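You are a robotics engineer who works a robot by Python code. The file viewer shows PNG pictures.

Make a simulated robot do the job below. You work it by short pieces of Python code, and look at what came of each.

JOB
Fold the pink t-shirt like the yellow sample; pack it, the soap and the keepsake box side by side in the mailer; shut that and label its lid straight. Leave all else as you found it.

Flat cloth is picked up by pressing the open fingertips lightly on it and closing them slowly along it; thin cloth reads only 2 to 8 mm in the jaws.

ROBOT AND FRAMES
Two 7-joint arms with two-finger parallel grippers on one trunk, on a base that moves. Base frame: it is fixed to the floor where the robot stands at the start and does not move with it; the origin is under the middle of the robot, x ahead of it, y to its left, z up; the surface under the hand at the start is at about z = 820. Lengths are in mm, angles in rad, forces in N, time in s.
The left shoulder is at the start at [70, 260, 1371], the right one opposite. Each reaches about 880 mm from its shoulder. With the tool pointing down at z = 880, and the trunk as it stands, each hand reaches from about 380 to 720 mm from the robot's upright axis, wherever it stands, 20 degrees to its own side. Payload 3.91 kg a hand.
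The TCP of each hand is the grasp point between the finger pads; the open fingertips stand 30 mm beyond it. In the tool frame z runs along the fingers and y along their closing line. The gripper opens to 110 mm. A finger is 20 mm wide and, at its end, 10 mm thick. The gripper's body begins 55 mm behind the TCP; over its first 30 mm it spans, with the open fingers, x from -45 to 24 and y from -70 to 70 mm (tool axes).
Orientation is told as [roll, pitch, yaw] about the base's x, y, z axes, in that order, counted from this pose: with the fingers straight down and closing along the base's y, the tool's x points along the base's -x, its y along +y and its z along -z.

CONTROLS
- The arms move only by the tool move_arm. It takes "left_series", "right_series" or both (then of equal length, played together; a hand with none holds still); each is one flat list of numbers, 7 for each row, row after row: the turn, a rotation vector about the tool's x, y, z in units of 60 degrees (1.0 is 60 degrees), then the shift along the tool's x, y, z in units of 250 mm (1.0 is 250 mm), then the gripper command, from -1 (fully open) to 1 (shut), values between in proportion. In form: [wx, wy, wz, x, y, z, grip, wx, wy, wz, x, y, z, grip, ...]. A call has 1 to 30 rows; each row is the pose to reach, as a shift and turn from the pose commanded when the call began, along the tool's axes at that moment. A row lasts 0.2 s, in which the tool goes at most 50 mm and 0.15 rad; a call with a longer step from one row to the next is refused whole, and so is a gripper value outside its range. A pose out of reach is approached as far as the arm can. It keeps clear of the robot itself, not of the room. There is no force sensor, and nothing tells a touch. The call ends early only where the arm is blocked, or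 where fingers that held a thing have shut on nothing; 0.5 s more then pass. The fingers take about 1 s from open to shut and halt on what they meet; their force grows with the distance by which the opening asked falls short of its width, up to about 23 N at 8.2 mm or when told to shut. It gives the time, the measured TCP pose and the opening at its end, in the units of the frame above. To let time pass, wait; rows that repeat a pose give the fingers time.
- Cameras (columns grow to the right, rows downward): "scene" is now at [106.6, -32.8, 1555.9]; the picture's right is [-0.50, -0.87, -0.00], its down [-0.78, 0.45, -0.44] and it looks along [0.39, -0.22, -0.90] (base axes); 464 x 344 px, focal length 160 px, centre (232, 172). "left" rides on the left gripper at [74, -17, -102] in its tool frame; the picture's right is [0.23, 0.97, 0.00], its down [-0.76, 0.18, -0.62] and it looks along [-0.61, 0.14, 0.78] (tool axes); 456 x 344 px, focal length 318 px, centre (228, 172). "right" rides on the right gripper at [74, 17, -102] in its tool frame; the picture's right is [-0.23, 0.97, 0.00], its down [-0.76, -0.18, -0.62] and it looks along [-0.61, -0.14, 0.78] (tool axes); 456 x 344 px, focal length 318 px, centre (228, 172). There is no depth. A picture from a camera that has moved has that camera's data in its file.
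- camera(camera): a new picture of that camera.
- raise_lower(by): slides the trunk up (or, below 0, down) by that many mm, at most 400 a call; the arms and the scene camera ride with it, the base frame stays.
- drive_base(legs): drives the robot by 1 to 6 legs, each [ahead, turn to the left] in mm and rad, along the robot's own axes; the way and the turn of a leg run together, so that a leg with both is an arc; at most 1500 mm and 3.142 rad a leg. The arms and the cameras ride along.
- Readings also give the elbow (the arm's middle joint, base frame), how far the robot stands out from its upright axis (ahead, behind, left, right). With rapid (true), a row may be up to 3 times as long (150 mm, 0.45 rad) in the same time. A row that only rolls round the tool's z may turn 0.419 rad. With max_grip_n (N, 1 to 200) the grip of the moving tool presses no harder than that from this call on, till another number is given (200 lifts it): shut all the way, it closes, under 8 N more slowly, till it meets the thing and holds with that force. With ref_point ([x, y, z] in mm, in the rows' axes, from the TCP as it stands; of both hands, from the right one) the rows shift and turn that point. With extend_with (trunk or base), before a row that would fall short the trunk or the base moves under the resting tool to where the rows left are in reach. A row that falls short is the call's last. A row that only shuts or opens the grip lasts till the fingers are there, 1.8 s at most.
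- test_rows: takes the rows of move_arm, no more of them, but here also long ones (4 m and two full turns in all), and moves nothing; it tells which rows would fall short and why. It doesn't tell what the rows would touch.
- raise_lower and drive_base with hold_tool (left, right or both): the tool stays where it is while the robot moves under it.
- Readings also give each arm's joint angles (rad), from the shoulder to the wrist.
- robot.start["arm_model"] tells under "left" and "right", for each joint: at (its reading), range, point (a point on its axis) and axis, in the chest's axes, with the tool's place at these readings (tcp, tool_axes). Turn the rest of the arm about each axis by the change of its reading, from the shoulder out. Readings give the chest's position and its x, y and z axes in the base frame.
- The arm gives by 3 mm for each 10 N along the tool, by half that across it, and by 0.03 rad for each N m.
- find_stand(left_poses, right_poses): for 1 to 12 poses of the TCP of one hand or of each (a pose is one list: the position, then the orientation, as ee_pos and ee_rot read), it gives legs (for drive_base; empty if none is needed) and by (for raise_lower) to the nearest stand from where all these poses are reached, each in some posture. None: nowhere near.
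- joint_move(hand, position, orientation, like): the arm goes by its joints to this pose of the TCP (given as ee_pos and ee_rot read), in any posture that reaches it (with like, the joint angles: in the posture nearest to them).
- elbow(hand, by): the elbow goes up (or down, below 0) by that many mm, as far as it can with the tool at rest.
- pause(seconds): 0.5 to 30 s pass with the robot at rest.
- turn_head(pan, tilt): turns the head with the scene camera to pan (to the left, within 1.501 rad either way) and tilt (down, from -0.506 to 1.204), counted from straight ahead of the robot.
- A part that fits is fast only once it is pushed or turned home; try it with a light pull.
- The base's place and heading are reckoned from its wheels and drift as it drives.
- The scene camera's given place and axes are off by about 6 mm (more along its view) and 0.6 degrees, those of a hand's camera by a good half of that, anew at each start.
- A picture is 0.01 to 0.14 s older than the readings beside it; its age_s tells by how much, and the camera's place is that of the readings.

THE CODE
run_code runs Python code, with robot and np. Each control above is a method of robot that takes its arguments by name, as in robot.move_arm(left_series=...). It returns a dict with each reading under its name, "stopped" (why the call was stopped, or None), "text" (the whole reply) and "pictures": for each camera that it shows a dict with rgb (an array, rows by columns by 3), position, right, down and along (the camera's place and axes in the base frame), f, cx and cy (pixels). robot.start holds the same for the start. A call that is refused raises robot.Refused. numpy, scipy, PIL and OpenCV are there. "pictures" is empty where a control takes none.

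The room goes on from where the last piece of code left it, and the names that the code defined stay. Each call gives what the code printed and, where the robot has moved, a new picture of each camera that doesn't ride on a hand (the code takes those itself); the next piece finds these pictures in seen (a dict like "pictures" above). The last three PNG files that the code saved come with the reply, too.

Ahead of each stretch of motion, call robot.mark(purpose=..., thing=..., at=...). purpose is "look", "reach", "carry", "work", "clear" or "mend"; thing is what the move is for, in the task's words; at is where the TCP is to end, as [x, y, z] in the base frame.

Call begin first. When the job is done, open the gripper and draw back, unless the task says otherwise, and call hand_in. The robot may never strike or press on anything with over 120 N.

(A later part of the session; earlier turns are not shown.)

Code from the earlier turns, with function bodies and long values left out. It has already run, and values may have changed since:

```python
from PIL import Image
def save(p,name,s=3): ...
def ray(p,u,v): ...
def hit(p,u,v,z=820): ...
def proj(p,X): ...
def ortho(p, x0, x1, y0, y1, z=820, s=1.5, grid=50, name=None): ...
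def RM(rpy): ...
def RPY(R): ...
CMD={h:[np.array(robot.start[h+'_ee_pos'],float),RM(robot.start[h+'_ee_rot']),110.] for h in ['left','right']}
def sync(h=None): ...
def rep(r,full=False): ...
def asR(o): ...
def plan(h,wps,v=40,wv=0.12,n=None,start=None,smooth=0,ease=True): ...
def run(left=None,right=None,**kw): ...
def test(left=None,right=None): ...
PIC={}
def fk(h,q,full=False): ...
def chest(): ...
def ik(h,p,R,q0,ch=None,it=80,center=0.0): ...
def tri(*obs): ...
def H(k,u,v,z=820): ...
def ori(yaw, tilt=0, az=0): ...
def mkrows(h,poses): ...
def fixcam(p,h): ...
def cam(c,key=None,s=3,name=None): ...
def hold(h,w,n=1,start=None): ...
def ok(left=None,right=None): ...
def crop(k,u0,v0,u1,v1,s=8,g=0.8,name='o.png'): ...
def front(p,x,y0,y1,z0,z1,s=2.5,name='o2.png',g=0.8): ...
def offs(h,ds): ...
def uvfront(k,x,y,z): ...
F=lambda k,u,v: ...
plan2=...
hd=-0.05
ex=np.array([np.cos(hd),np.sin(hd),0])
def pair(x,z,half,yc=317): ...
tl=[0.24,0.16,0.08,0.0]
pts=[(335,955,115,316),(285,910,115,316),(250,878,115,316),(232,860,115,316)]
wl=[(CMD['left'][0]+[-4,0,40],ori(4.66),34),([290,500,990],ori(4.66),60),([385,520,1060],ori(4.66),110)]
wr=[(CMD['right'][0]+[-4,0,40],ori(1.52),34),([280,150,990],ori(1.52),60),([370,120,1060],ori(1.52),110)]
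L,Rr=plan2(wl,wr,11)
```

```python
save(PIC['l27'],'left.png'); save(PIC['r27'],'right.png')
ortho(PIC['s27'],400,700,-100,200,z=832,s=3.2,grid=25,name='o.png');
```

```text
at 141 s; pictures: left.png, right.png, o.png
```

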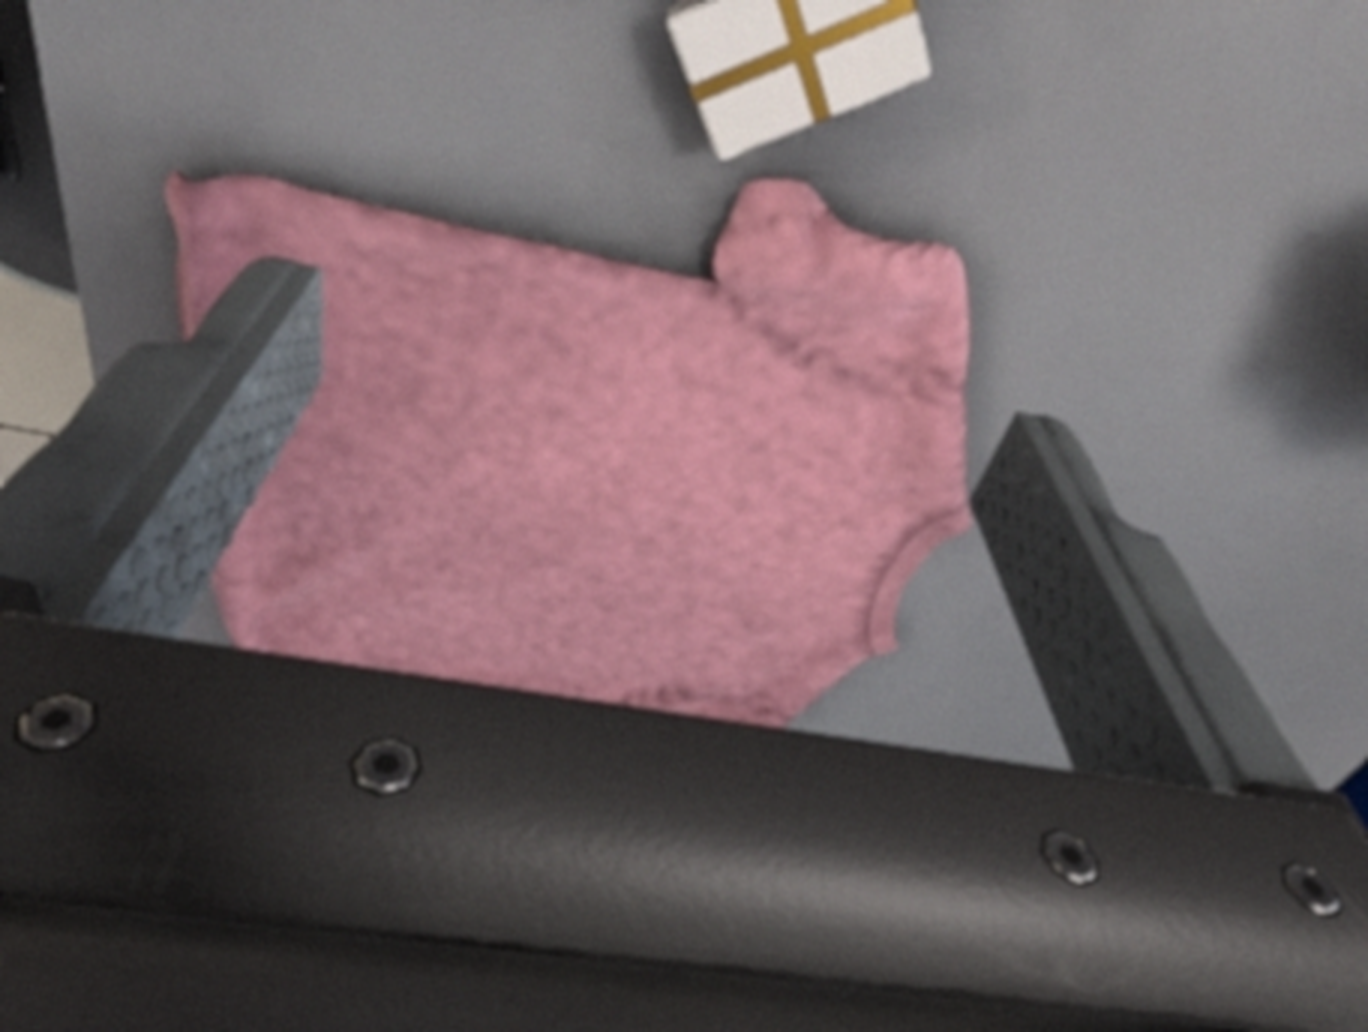

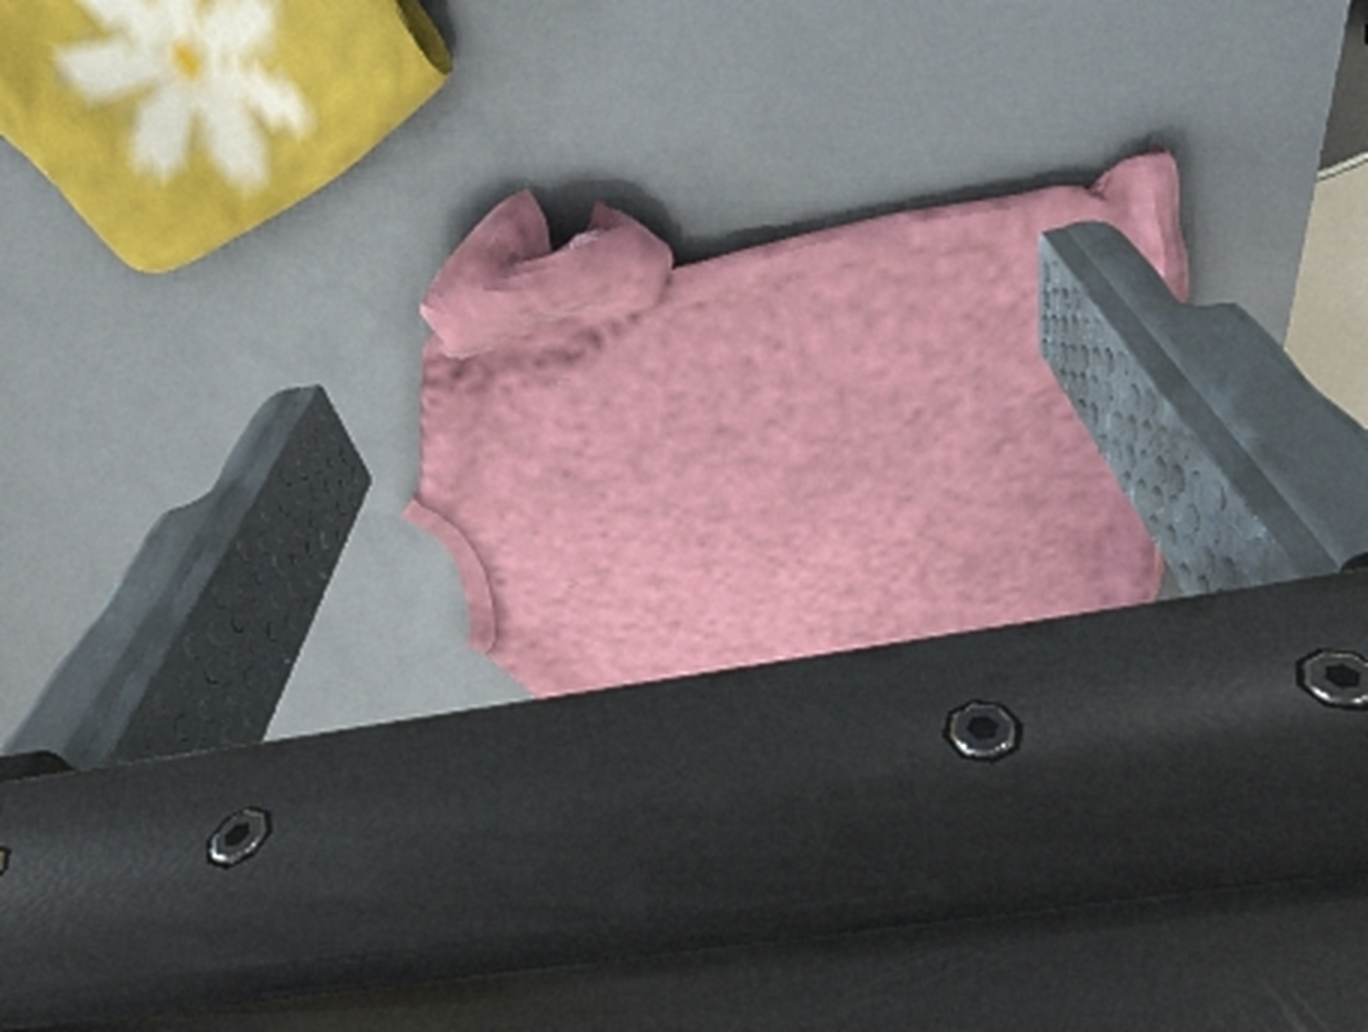

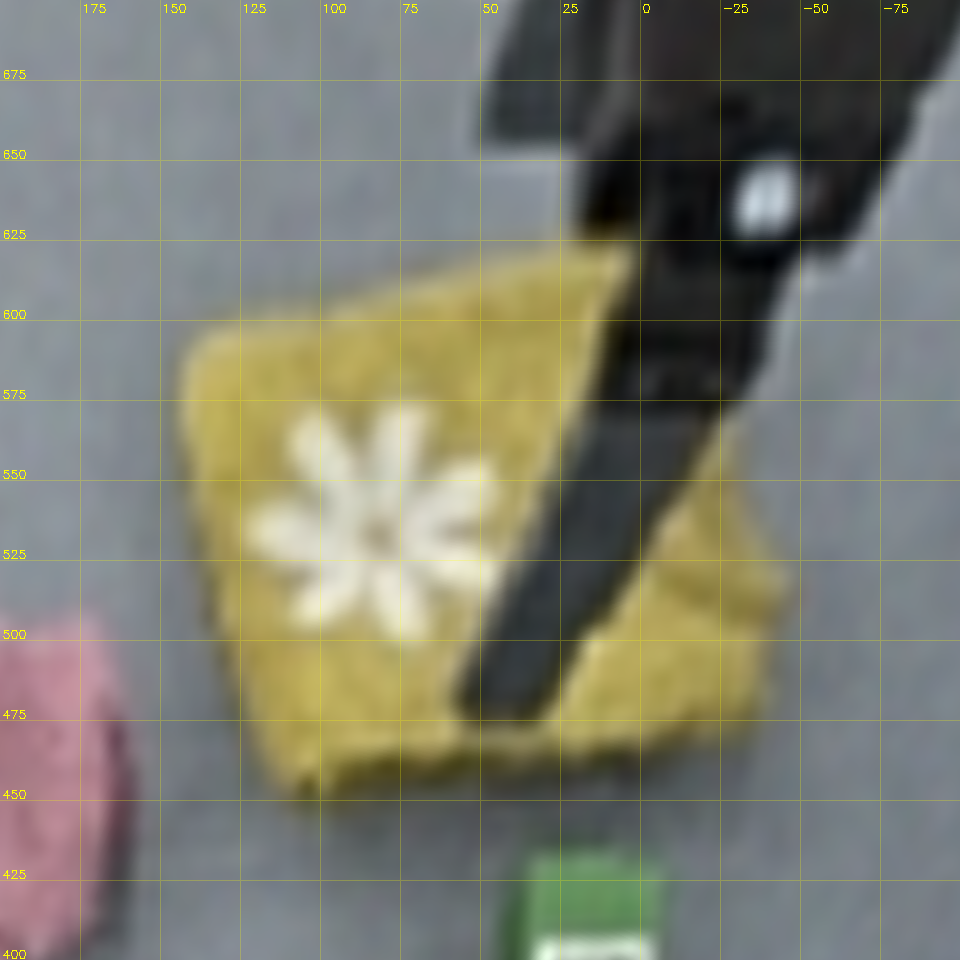

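```python
robot.mark(purpose='reach',thing='pink t-shirt',at=[450,175,930])
r=robot.drive_base(legs=[[0,0.12]]); rep(r,True); sync()
hd=-0.038
ex=np.array([np.cos(hd),np.sin(hd),0]); ey=np.array([-np.sin(hd),np.cos(hd),0])
YP=np.pi+hd
wl=[([280,400,1000],ori(4.0),60),([240,215,925],ori(YP),28)]
wr=[([420,170,1000],ori(2.3),80),([452,172,930],ori(YP),56)]
L,Rr=plan2(wl,wr,15)
if ok(left=L+[(np.array([234,209,851.]),ori(YP),28)],right=Rr+[(np.array([450,170,856.]),ori(YP),56)]):
    run(left=L,right=Rr); cam('right','r28',s=2); cam('left','l28',s=2)
    a=ortho(PIC['l28'],170,300,150,290,z=824,s=5,grid=10); b=ortho(PIC['r28'],380,510,110,250,z=824,s=5,grid=10)
    Image.fromarray(np.hstack([a,b])).save('o.png')
```

```text
time: 142.3
left_ee_pos: [354.0, 580.1, 1059.9]
left_ee_rot: [-0.005, 0.003, -1.496]
left_gripper_width: 110.0
left_joint angles: [2.005, 0.599, -2.073, 1.925, -1.22, 0.251, 1.295]
left_elbow: [215.0, 761.0, 1395.0]
right_ee_pos: [388.9, 181.8, 1059.6]
right_ee_rot: [0.002, -0.005, 1.644]
right_gripper_width: 109.8
right_joint angles: [1.951, 0.307, -1.984, 1.81, -1.197, 0.284, 1.47]
right_elbow: [308.0, -32.0, 1396.0]
trunk travel left (down, up): [-781.0, 159.0]
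robot x, y, heading: [-131.6, 290.8, 0.061]
stands out: [580.0, 280.0, 530.0, 420.0]
chest position: [-130.0, 287.4, 1270.9]
chest axes: [[0.9981, 0.0612, -0.0003], [-0.0612, 0.9981, 0.0011], [0.0003, -0.0011, 1.0]]
head pan, tilt: [0.098, 1.199]
every row is in reach
t 146.3 | L [240.0, 215.3, 925.0] [-0.003, 0.002, 3.103] 27.0 | R [452.3, 173.1, 929.9] [-0.002, 0.0, 3.103] 54.8
at 146 s; pictures: scene, right.png, left.png, o.png
```

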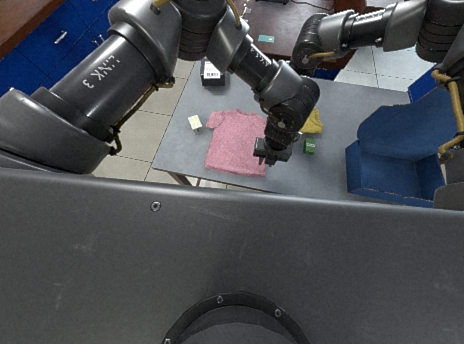

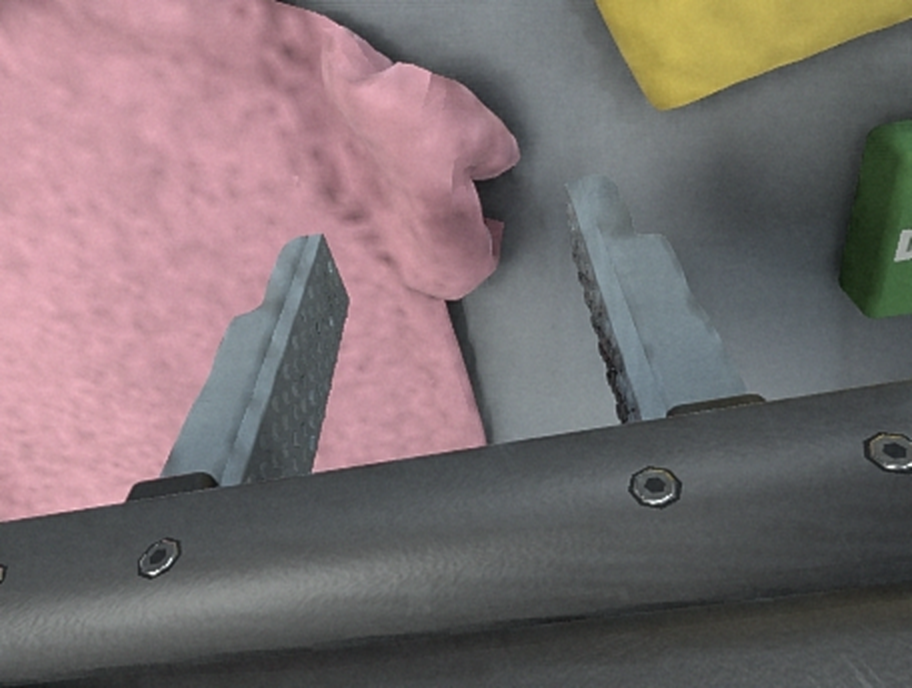

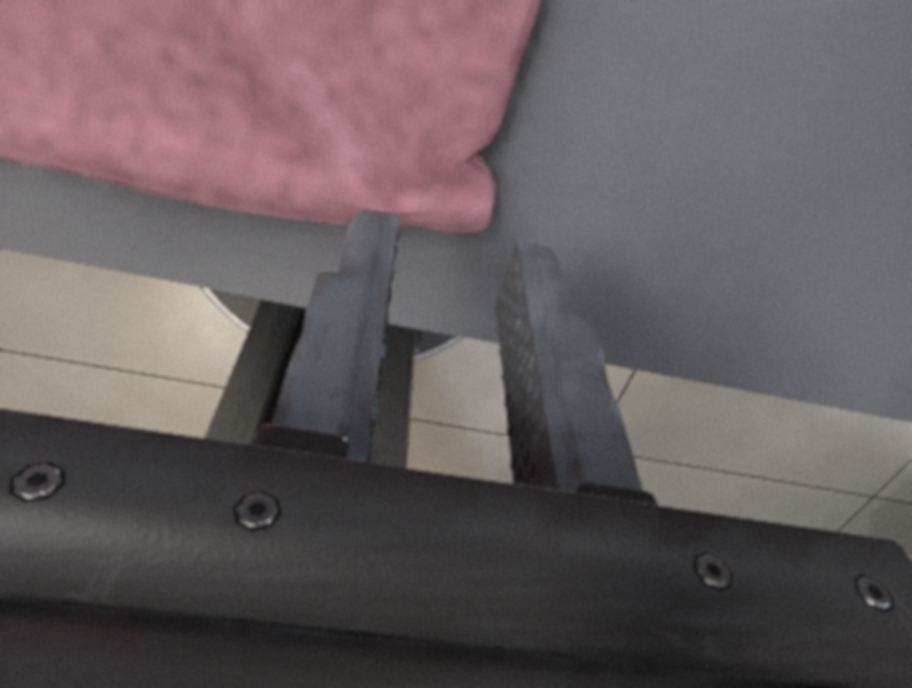

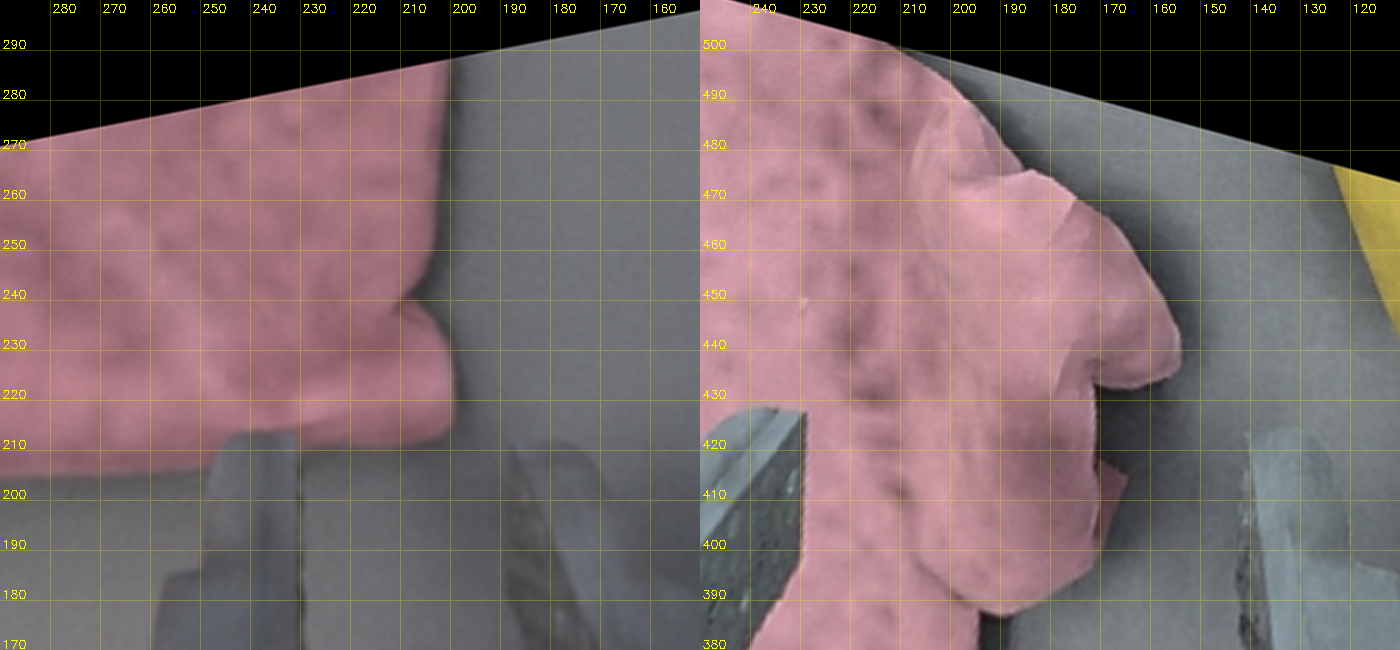

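```python
def tipP(tip,R): return np.array(tip,float)-30*R[:,2]
def foldpath(x,yc,sg,sm,so,z0,zend,tilt,k=0.9,n=12,extra=8,w=0):
    # sg=-1: right side moving to +y ; returns poses
    d=sm-so; out=[]
    for i in range(1,n+1):
        u=i/n; u=u*u*(3-2*u)*0.5+u*0.5; th=np.pi*u
        s=so+d*np.cos(th)+extra*u; z=z0+(zend-z0)*u+k*d*np.sin(th)
        R=ori(YP,tilt*u,sg*np.pi/2+hd)
        out.append((tipP(np.array([x,yc,z])+ey*sg*s,R),R,w))
    return out
gL=np.array([252,213.5,851.0]); gR=np.array([448,177,856.])
La=plan('left',[(gL+[0,0,18],ori(YP),27),(gL,None,27)],n=6); Ra=plan('right',[(gR+[0,0,18],ori(YP),56),(gR,None,56)],n=6)
Lf=foldpath(256.4,328.3,-1,101,70,822,842,0.55,k=1.0); Rf=foldpath(453,321,-1,128,70,826,846,0.35)
print(Lf[-1][0],Rf[-1][0])
if ok(left=La+Lf,right=Ra+Rf):
    robot.mark(purpose='reach',thing='pink t-shirt',at=list(gL))
    run(left=La,right=Ra); cam('right','r29',s=2); cam('left','l29',s=2)
```

```text
[255.21014985 297.00322674 867.57573566] [452.63099232 311.29394621 874.18118139]
right hand would fall short: row 16, 17, 18 (row 16: joint 2 at its end (1 is at the shoulder); short by 10.0 mm and 0.017 rad; no clear posture reaches the last pose from here; it does with the base 200.0 mm ahead and 0.0 to the left and the trunk moved by 150.0; it does with the tool turned by [0.524, -0.017, 0.0] rad about the base axes; with extend_with the robot looks for a place from which the rows are in reach)
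at 146 s; pictures: scene
```

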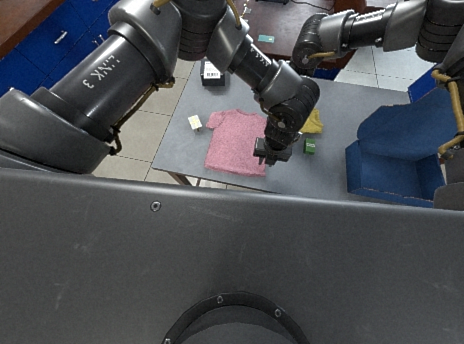

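```python
Rf=foldpath(453,321,-1,128,70,826,846,0.08)
if ok(left=La+Lf,right=Ra+Rf):
    robot.mark(purpose='reach',thing='pink t-shirt',at=list(gL))
    run(left=La,right=Ra); cam('right','r29',s=2); cam('left','l29',s=2)
```

```text
every row is in reach
t 148.0 | L [251.7, 214.2, 852.4] [-0.005, 0.004, 3.103] 27.0 | R [447.3, 177.3, 856.6] [-0.002, 0.0, 3.103] 54.8
at 148 s; pictures: scene, right.png, left.png
```

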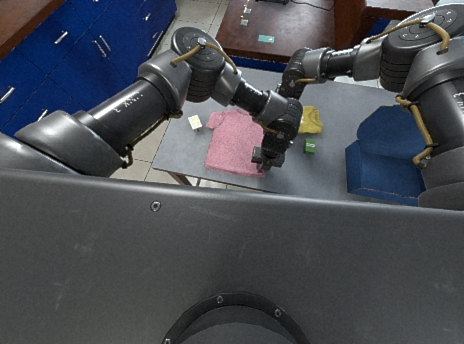

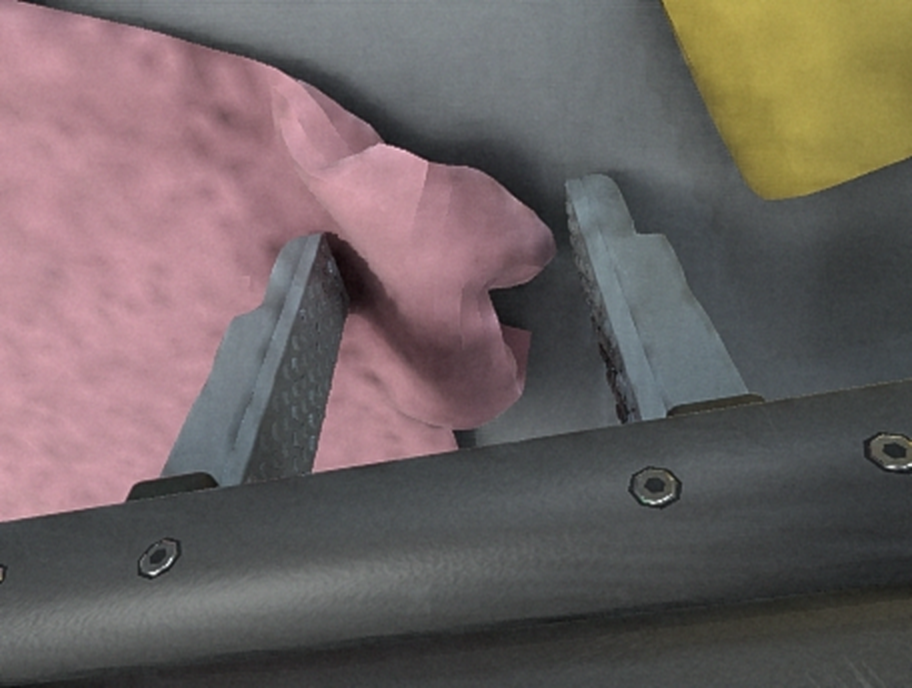

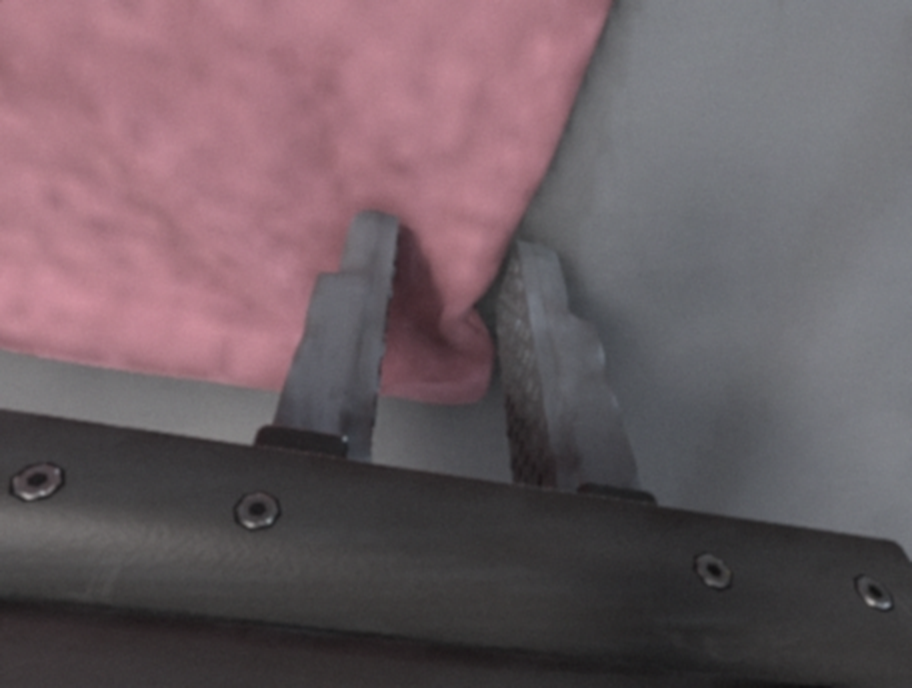

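```python
robot.mark(purpose='work',thing='pink t-shirt',at=list(gL+ey*10))
L=plan('left',[(gL+ey*10+[0,0,0.3],None,0)],n=6,ease=False); Rr=plan('right',[(gR+ey*12+[0,0,-1],None,0)],n=6,ease=False)
run(left=L+[L[-1]],right=Rr+[Rr[-1]]); cam('right','r30',s=2); cam('left','l30',s=2);
```

```text
t 149.6 | L [252.0, 223.2, 852.6] [0.002, 0.003, 3.103] 4.0 | R [448.0, 189.7, 855.6] [-0.002, 0.0, 3.103] 4.4
at 150 s; pictures: scene, right.png, left.png
```

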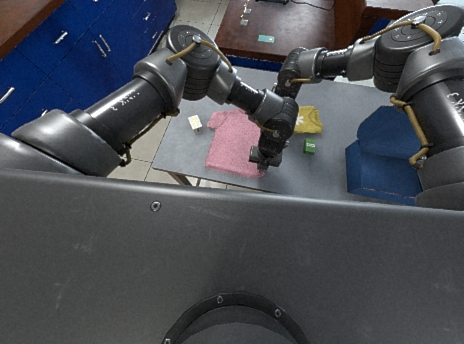

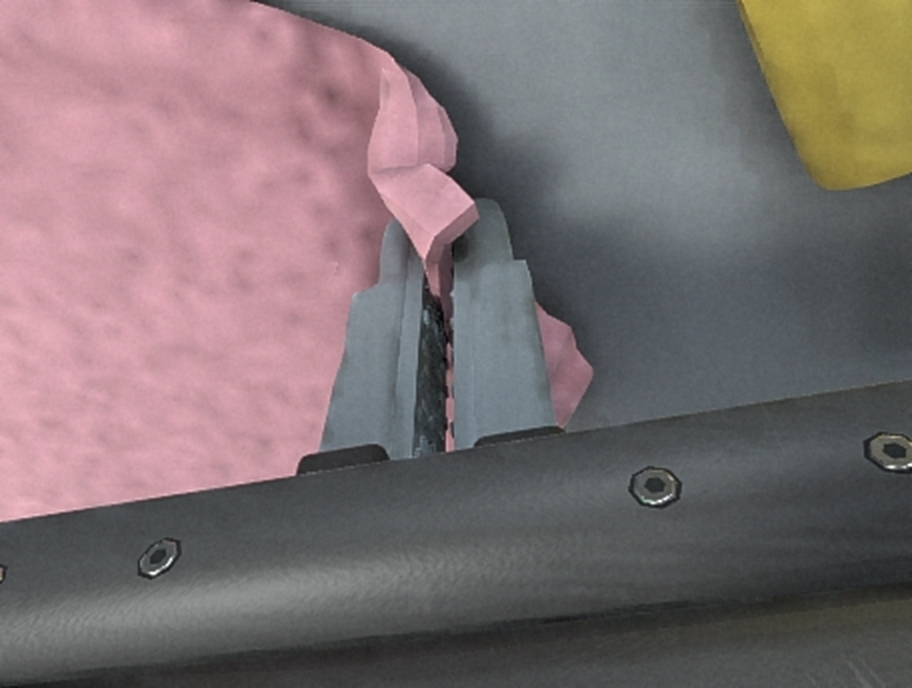

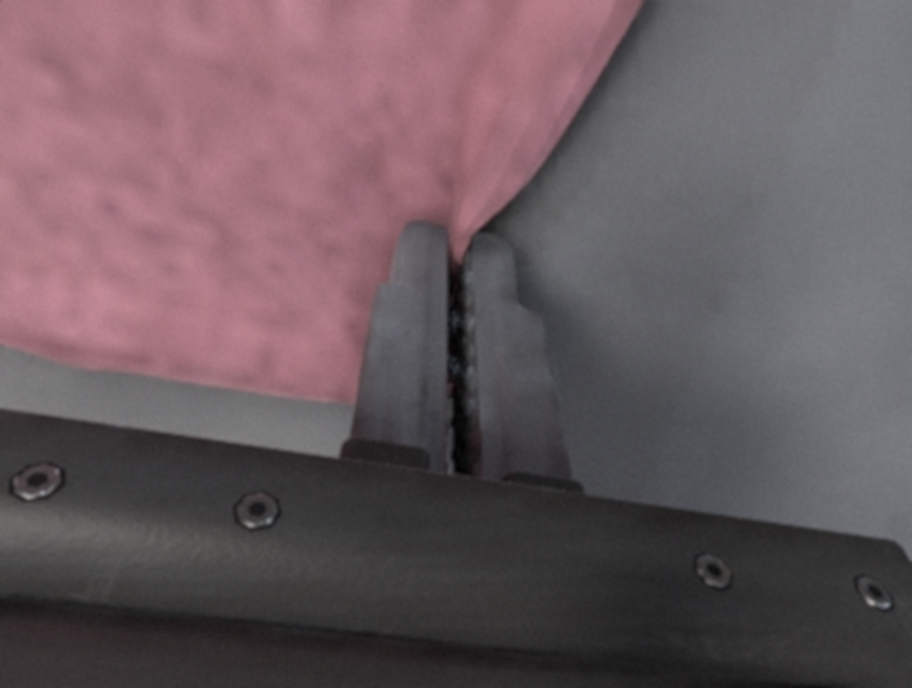

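```python
Lf=foldpath(256,328.3,-1,105,70,822,842,0.55,k=0.95,extra=5); Rf=foldpath(453,321,-1,131,70,826,846,0.08,k=0.85,extra=8)
if ok(left=Lf,right=Rf):
    robot.mark(purpose='work',thing='pink t-shirt',at=list(Lf[-1][0]))
    run(left=Lf,right=Rf); cam('right','r31',s=2); cam('left','l31',s=2); cam('scene','s31',s=0); ortho(PIC['s31'],150,650,50,600,z=822,s=2,name='o.png');
```

```text
every row is in reach
t 152.7 | L [255.0, 305.1, 867.8] [0.55, 0.002, 3.101] 3.9 | R [452.5, 307.0, 875.9] [0.077, 0.002, 3.1] 4.4
at 153 s; pictures: scene, right.png, left.png, o.png
```

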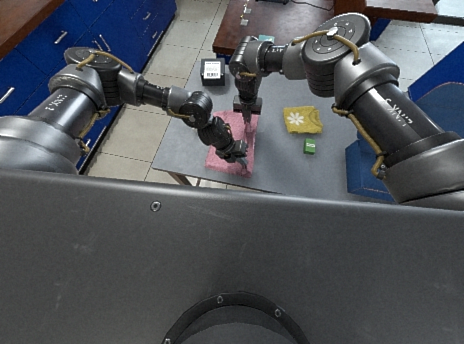

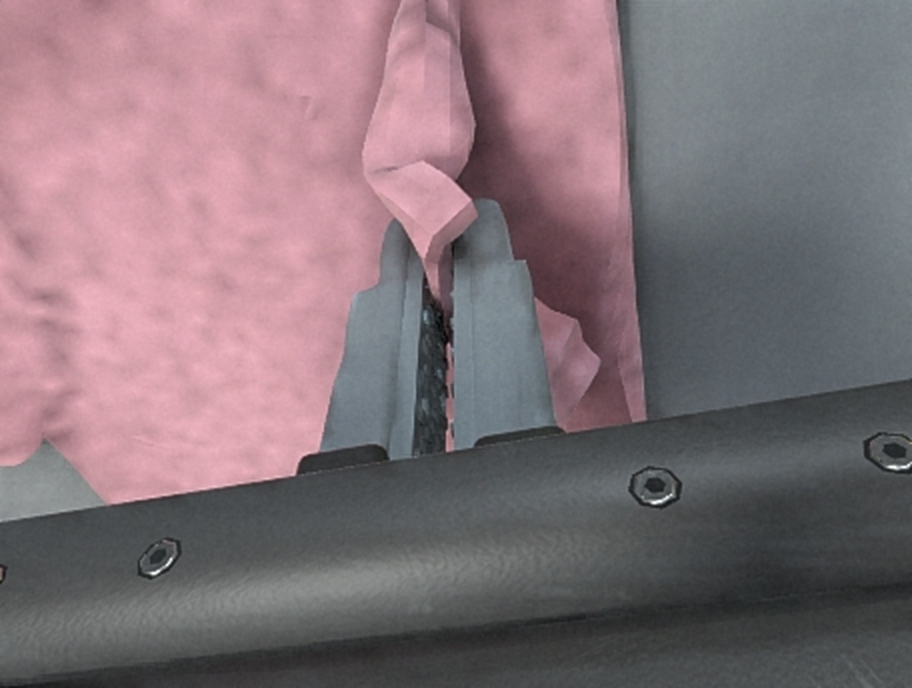

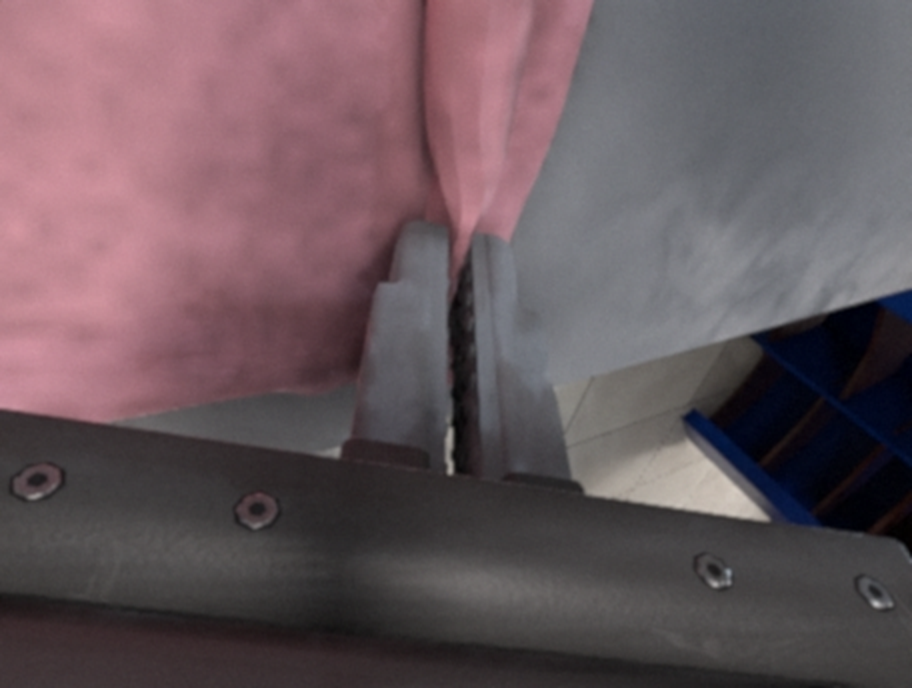

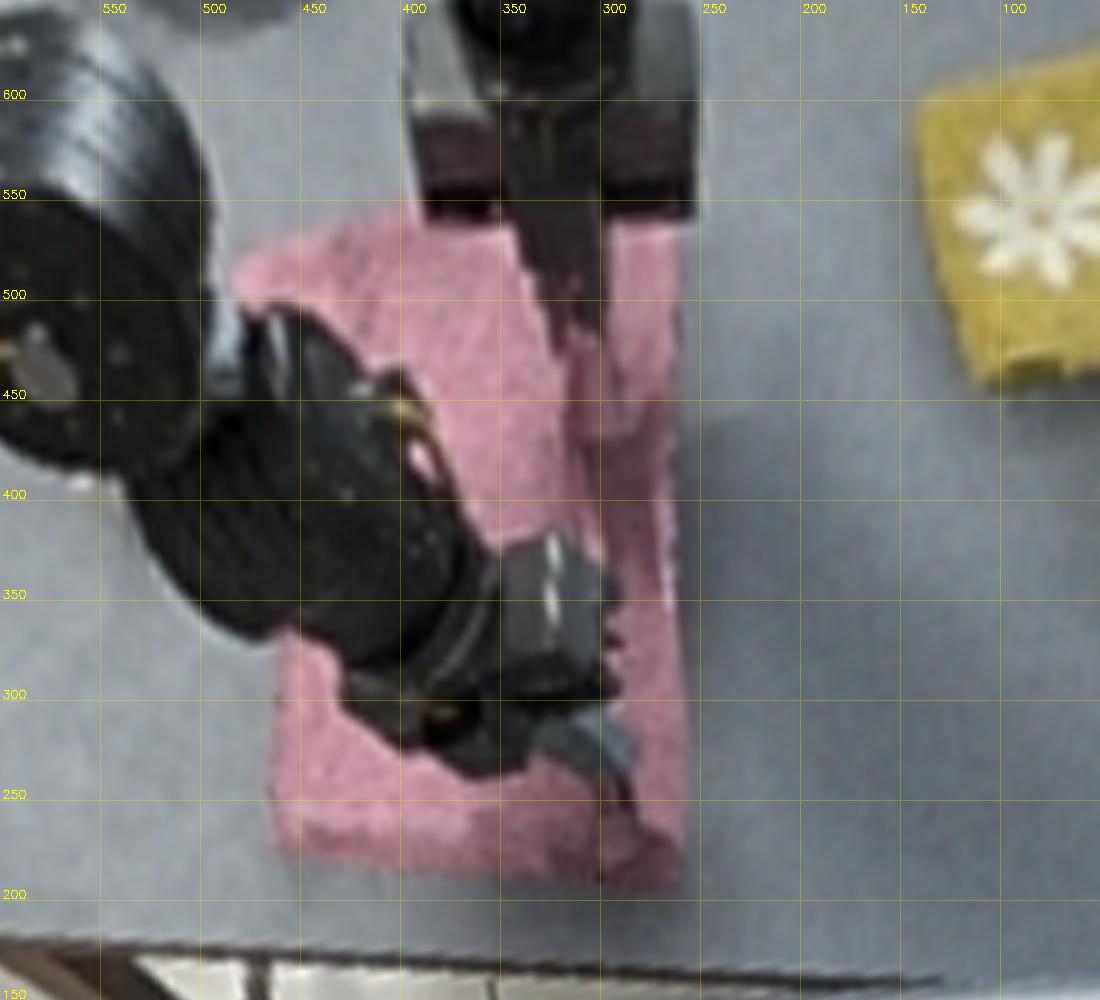

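```python
def tipw(x,y,z,tilt,az,w,yaw=None):
    R=ori(YP if yaw is None else yaw,tilt,az); return (tipP([x,y,z],R),R,w)
az=-np.pi/2+hd
wl=[tipw(254.5,296,841,0.55,az,20),tipw(255,312,841,0.45,az,24),tipw(256,335,842,0.35,az,24),tipw(258,365,880,0.2,az,27),tipw(262,400,920,0,az,27)]
wr=[tipw(452,312,843,0.05,az,26),tipw(453,332,842,-0.08,az,30),tipw(454,358,843,-0.25,az,30),tipw(454,372,880,-0.3,az,30),tipw(450,300,960,0,az,60)]
L,Rr=plan2(wl,wr,15)
if ok(left=L,right=Rr):
    robot.mark(purpose='clear',thing='pink t-shirt',at=list(L[-1][0]))
    run(left=L,right=Rr); cam('right','r32',s=2); cam('left','l32',s=2); cam('scene','s32',s=0); ortho(PIC['s32'],150,650,50,600,z=822,s=2,name='o.png');
```

```text
every row is in reach
t 156.2 | L [262.3, 401.4, 950.1] [0.003, 0.003, 3.103] 26.9 | R [449.8, 301.0, 990.4] [0.002, 0.0, 3.102] 59.8
at 156 s; pictures: scene, right.png, left.png, o.png
```

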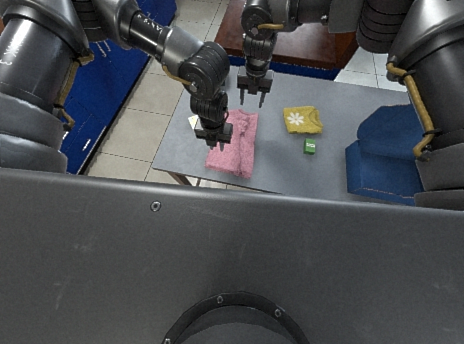

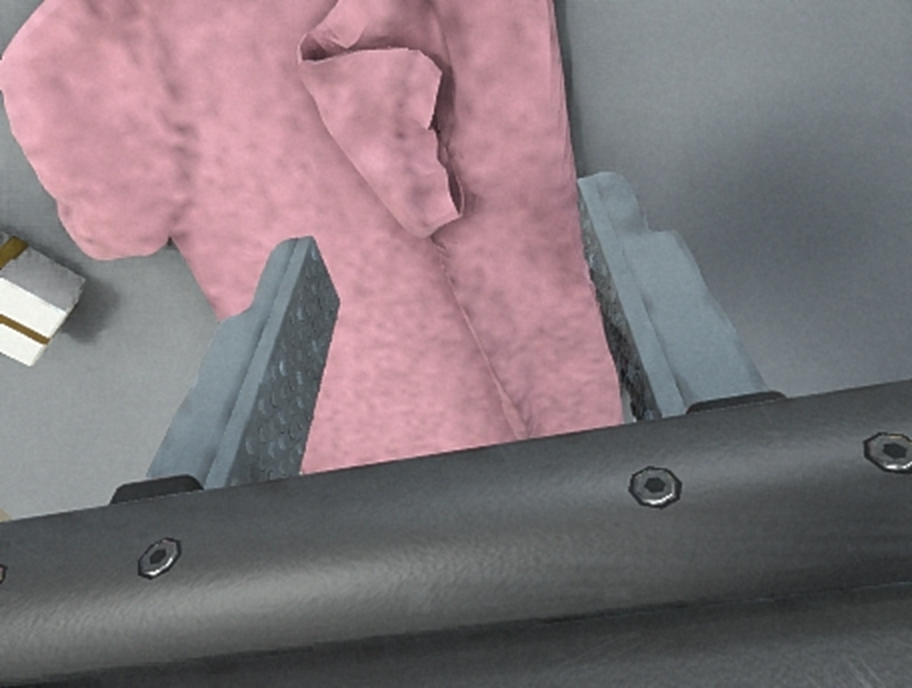

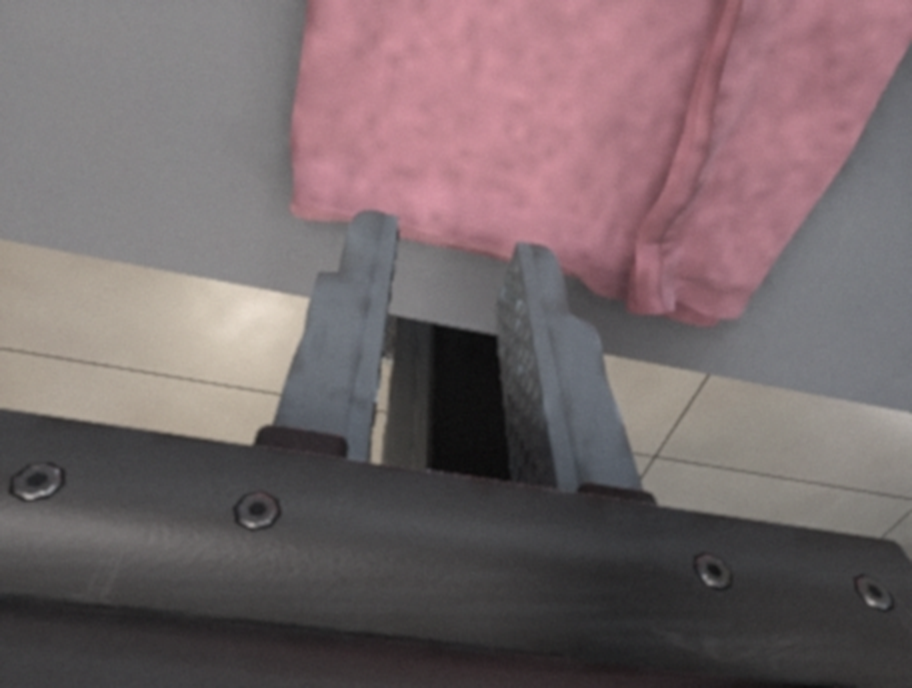

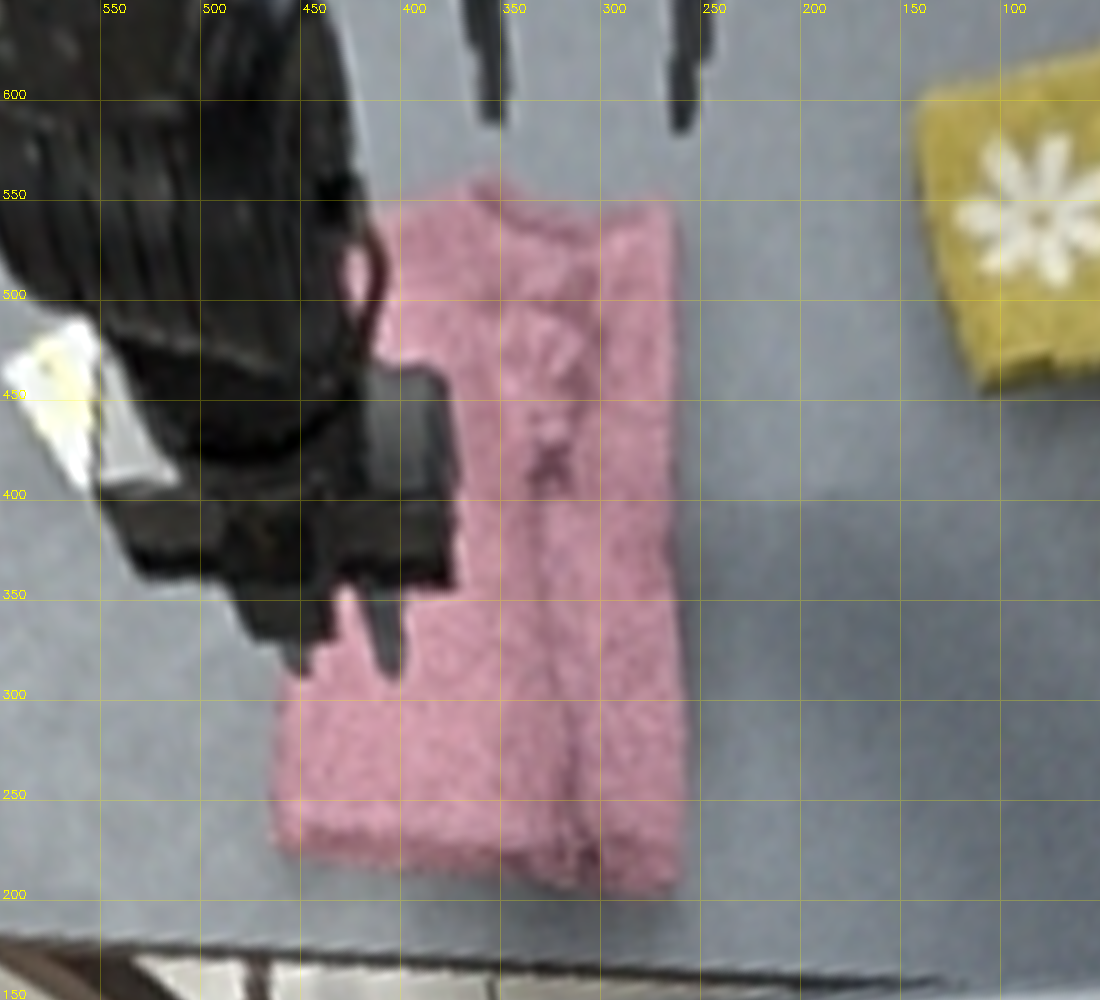

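```python
a=ortho(PIC['l32'],170,330,220,500,z=827,s=3,grid=20); b=ortho(PIC['r32'],330,520,220,500,z=827,s=3,grid=20)
Image.fromarray(np.vstack([b,a])).save('o3.png')
wl=[([290,490,950],ori(YP),35),([380,520,950],ori(YP),45),([450,490,940],ori(YP),50),([462,468,930],ori(YP),50)]
wr=[([400,270,985],ori(YP),45),([300,280,965],ori(YP),35),([255,360,940],ori(YP),27),([254,440,925],ori(YP),27)]
L,Rr=plan2(wl,wr,15)
print(min(np.linalg.norm(a[0]-b[0]) for a,b in zip(L,Rr)))
if ok(left=L+[(np.array([460,465,851.]),ori(YP),28)],right=Rr+[(np.array([250,445,851.]),ori(YP),56)]):
    robot.mark(purpose='reach',thing='pink t-shirt',at=[460,465,851])
    run(left=L,right=Rr); cam('right','r33',s=0); cam('left','l33',s=2)
    a=ortho(PIC['r33'],170,300,370,510,z=824,s=5,grid=10); b=ortho(PIC['l33'],390,520,400,540,z=824,s=5,grid=10)
    Image.fromarray(np.hstack([a,b])).save('o.png')
```

```text
209.93570444305084
every row is in reach
t 159.7 | L [462.2, 468.7, 929.5] [0.002, 0.0, 3.105] 49.9 | R [254.0, 441.5, 924.6] [-0.002, -0.003, 3.1] 25.8
at 160 s; pictures: scene, o3.png, left.png, o.png
```

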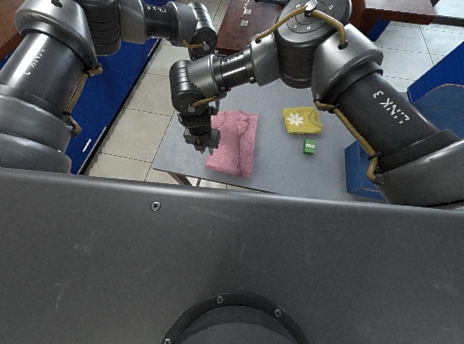

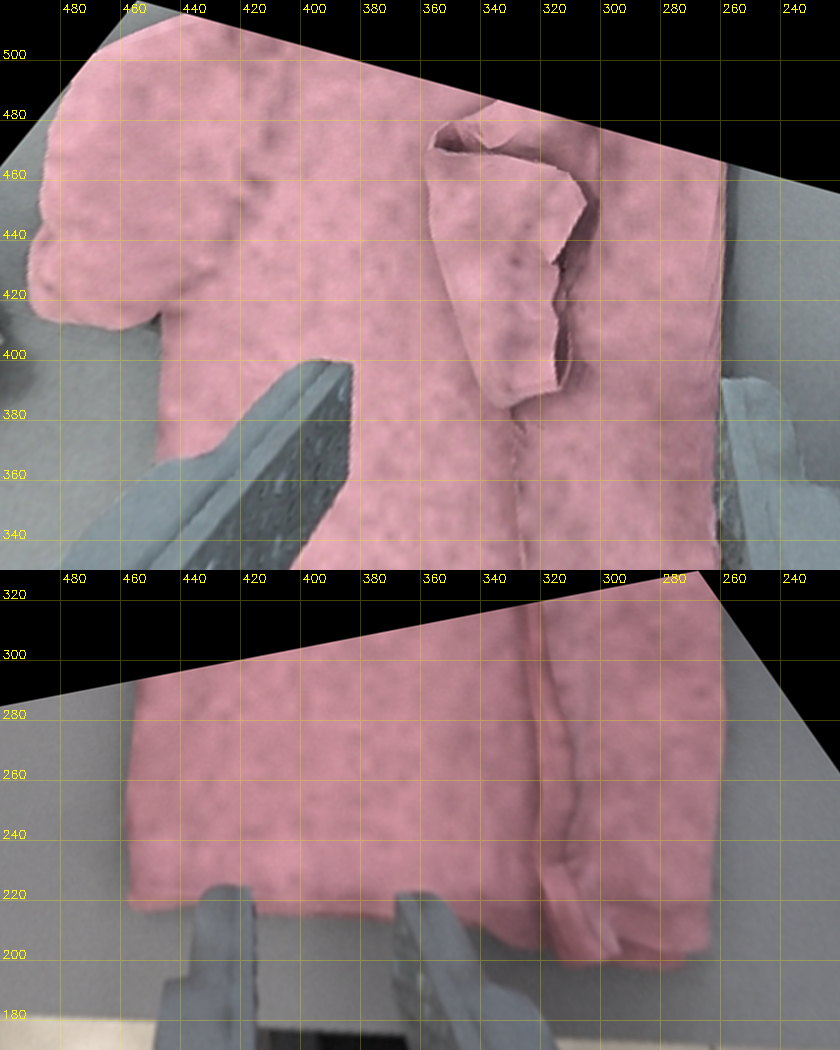

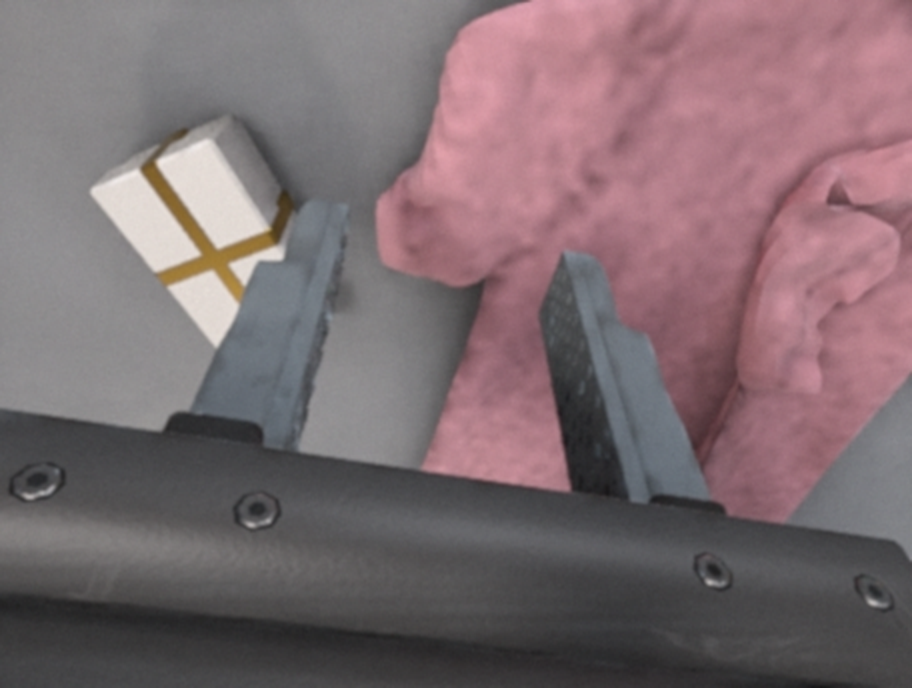

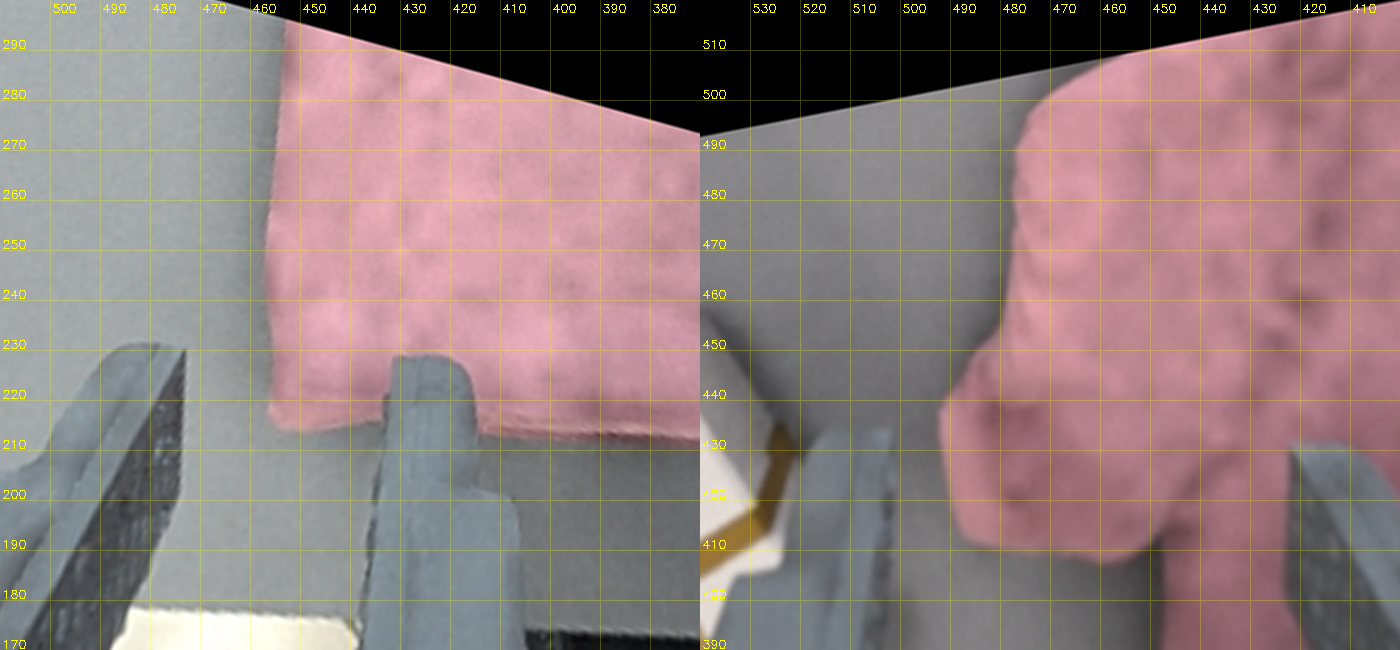

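```python
gL=np.array([466,467,852.0]); gR=np.array([250,446,850.5])
La=plan('left',[(gL+[0,0,18],ori(YP),31),(gL,None,31)],n=6); Ra=plan('right',[(gR+[0,0,18],ori(YP),26),(gR,None,26)],n=6)
Lf=foldpath(461,317.5,1,137,82,823,846,0.08,k=0.85,extra=8); Rf=foldpath(246,328.3,1,108,75,822,841,0.55,k=0.95,extra=5)
print(Lf[0][0],Rf[0][0],Lf[-1][0],Rf[-1][0])
if ok(left=La+Lf,right=Ra+Rf):
    robot.mark(purpose='reach',thing='pink t-shirt',at=list(gL))
    run(left=La,right=Ra)
    robot.mark(purpose='work',thing='pink t-shirt',at=list(gL-ey*12))
    L=plan('left',[(gL-ey*12+[0,0,0.3],None,0)],n=6,ease=False); Rr=plan('right',[(gR-ey*10+[0,0,0.3],None,0)],n=6,ease=False)
    run(left=L+[L[-1]],right=Rr+[Rr[-1]]); cam('right','r34',s=2); cam('left','l34',s=2);
```

```text
[466.18841142 453.97141655 861.715844  ] [250.0641386  435.19953166 858.01708207] [462.23859911 350.07902297 875.90405119] [247.18985015 359.59677326 866.57573566]
every row is in reach
t 161.6 | L [465.6, 467.2, 854.7] [0.002, 0.005, 3.105] 30.0 | R [249.2, 446.8, 852.3] [0.0, -0.002, 3.1] 25.8
t 163.3 | L [465.3, 457.2, 854.7] [0.002, 0.0, 3.107] 6.6 | R [248.7, 437.8, 852.5] [0.002, 0.002, 3.101] 4.2
at 164 s; pictures: scene, right.png, left.png
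```

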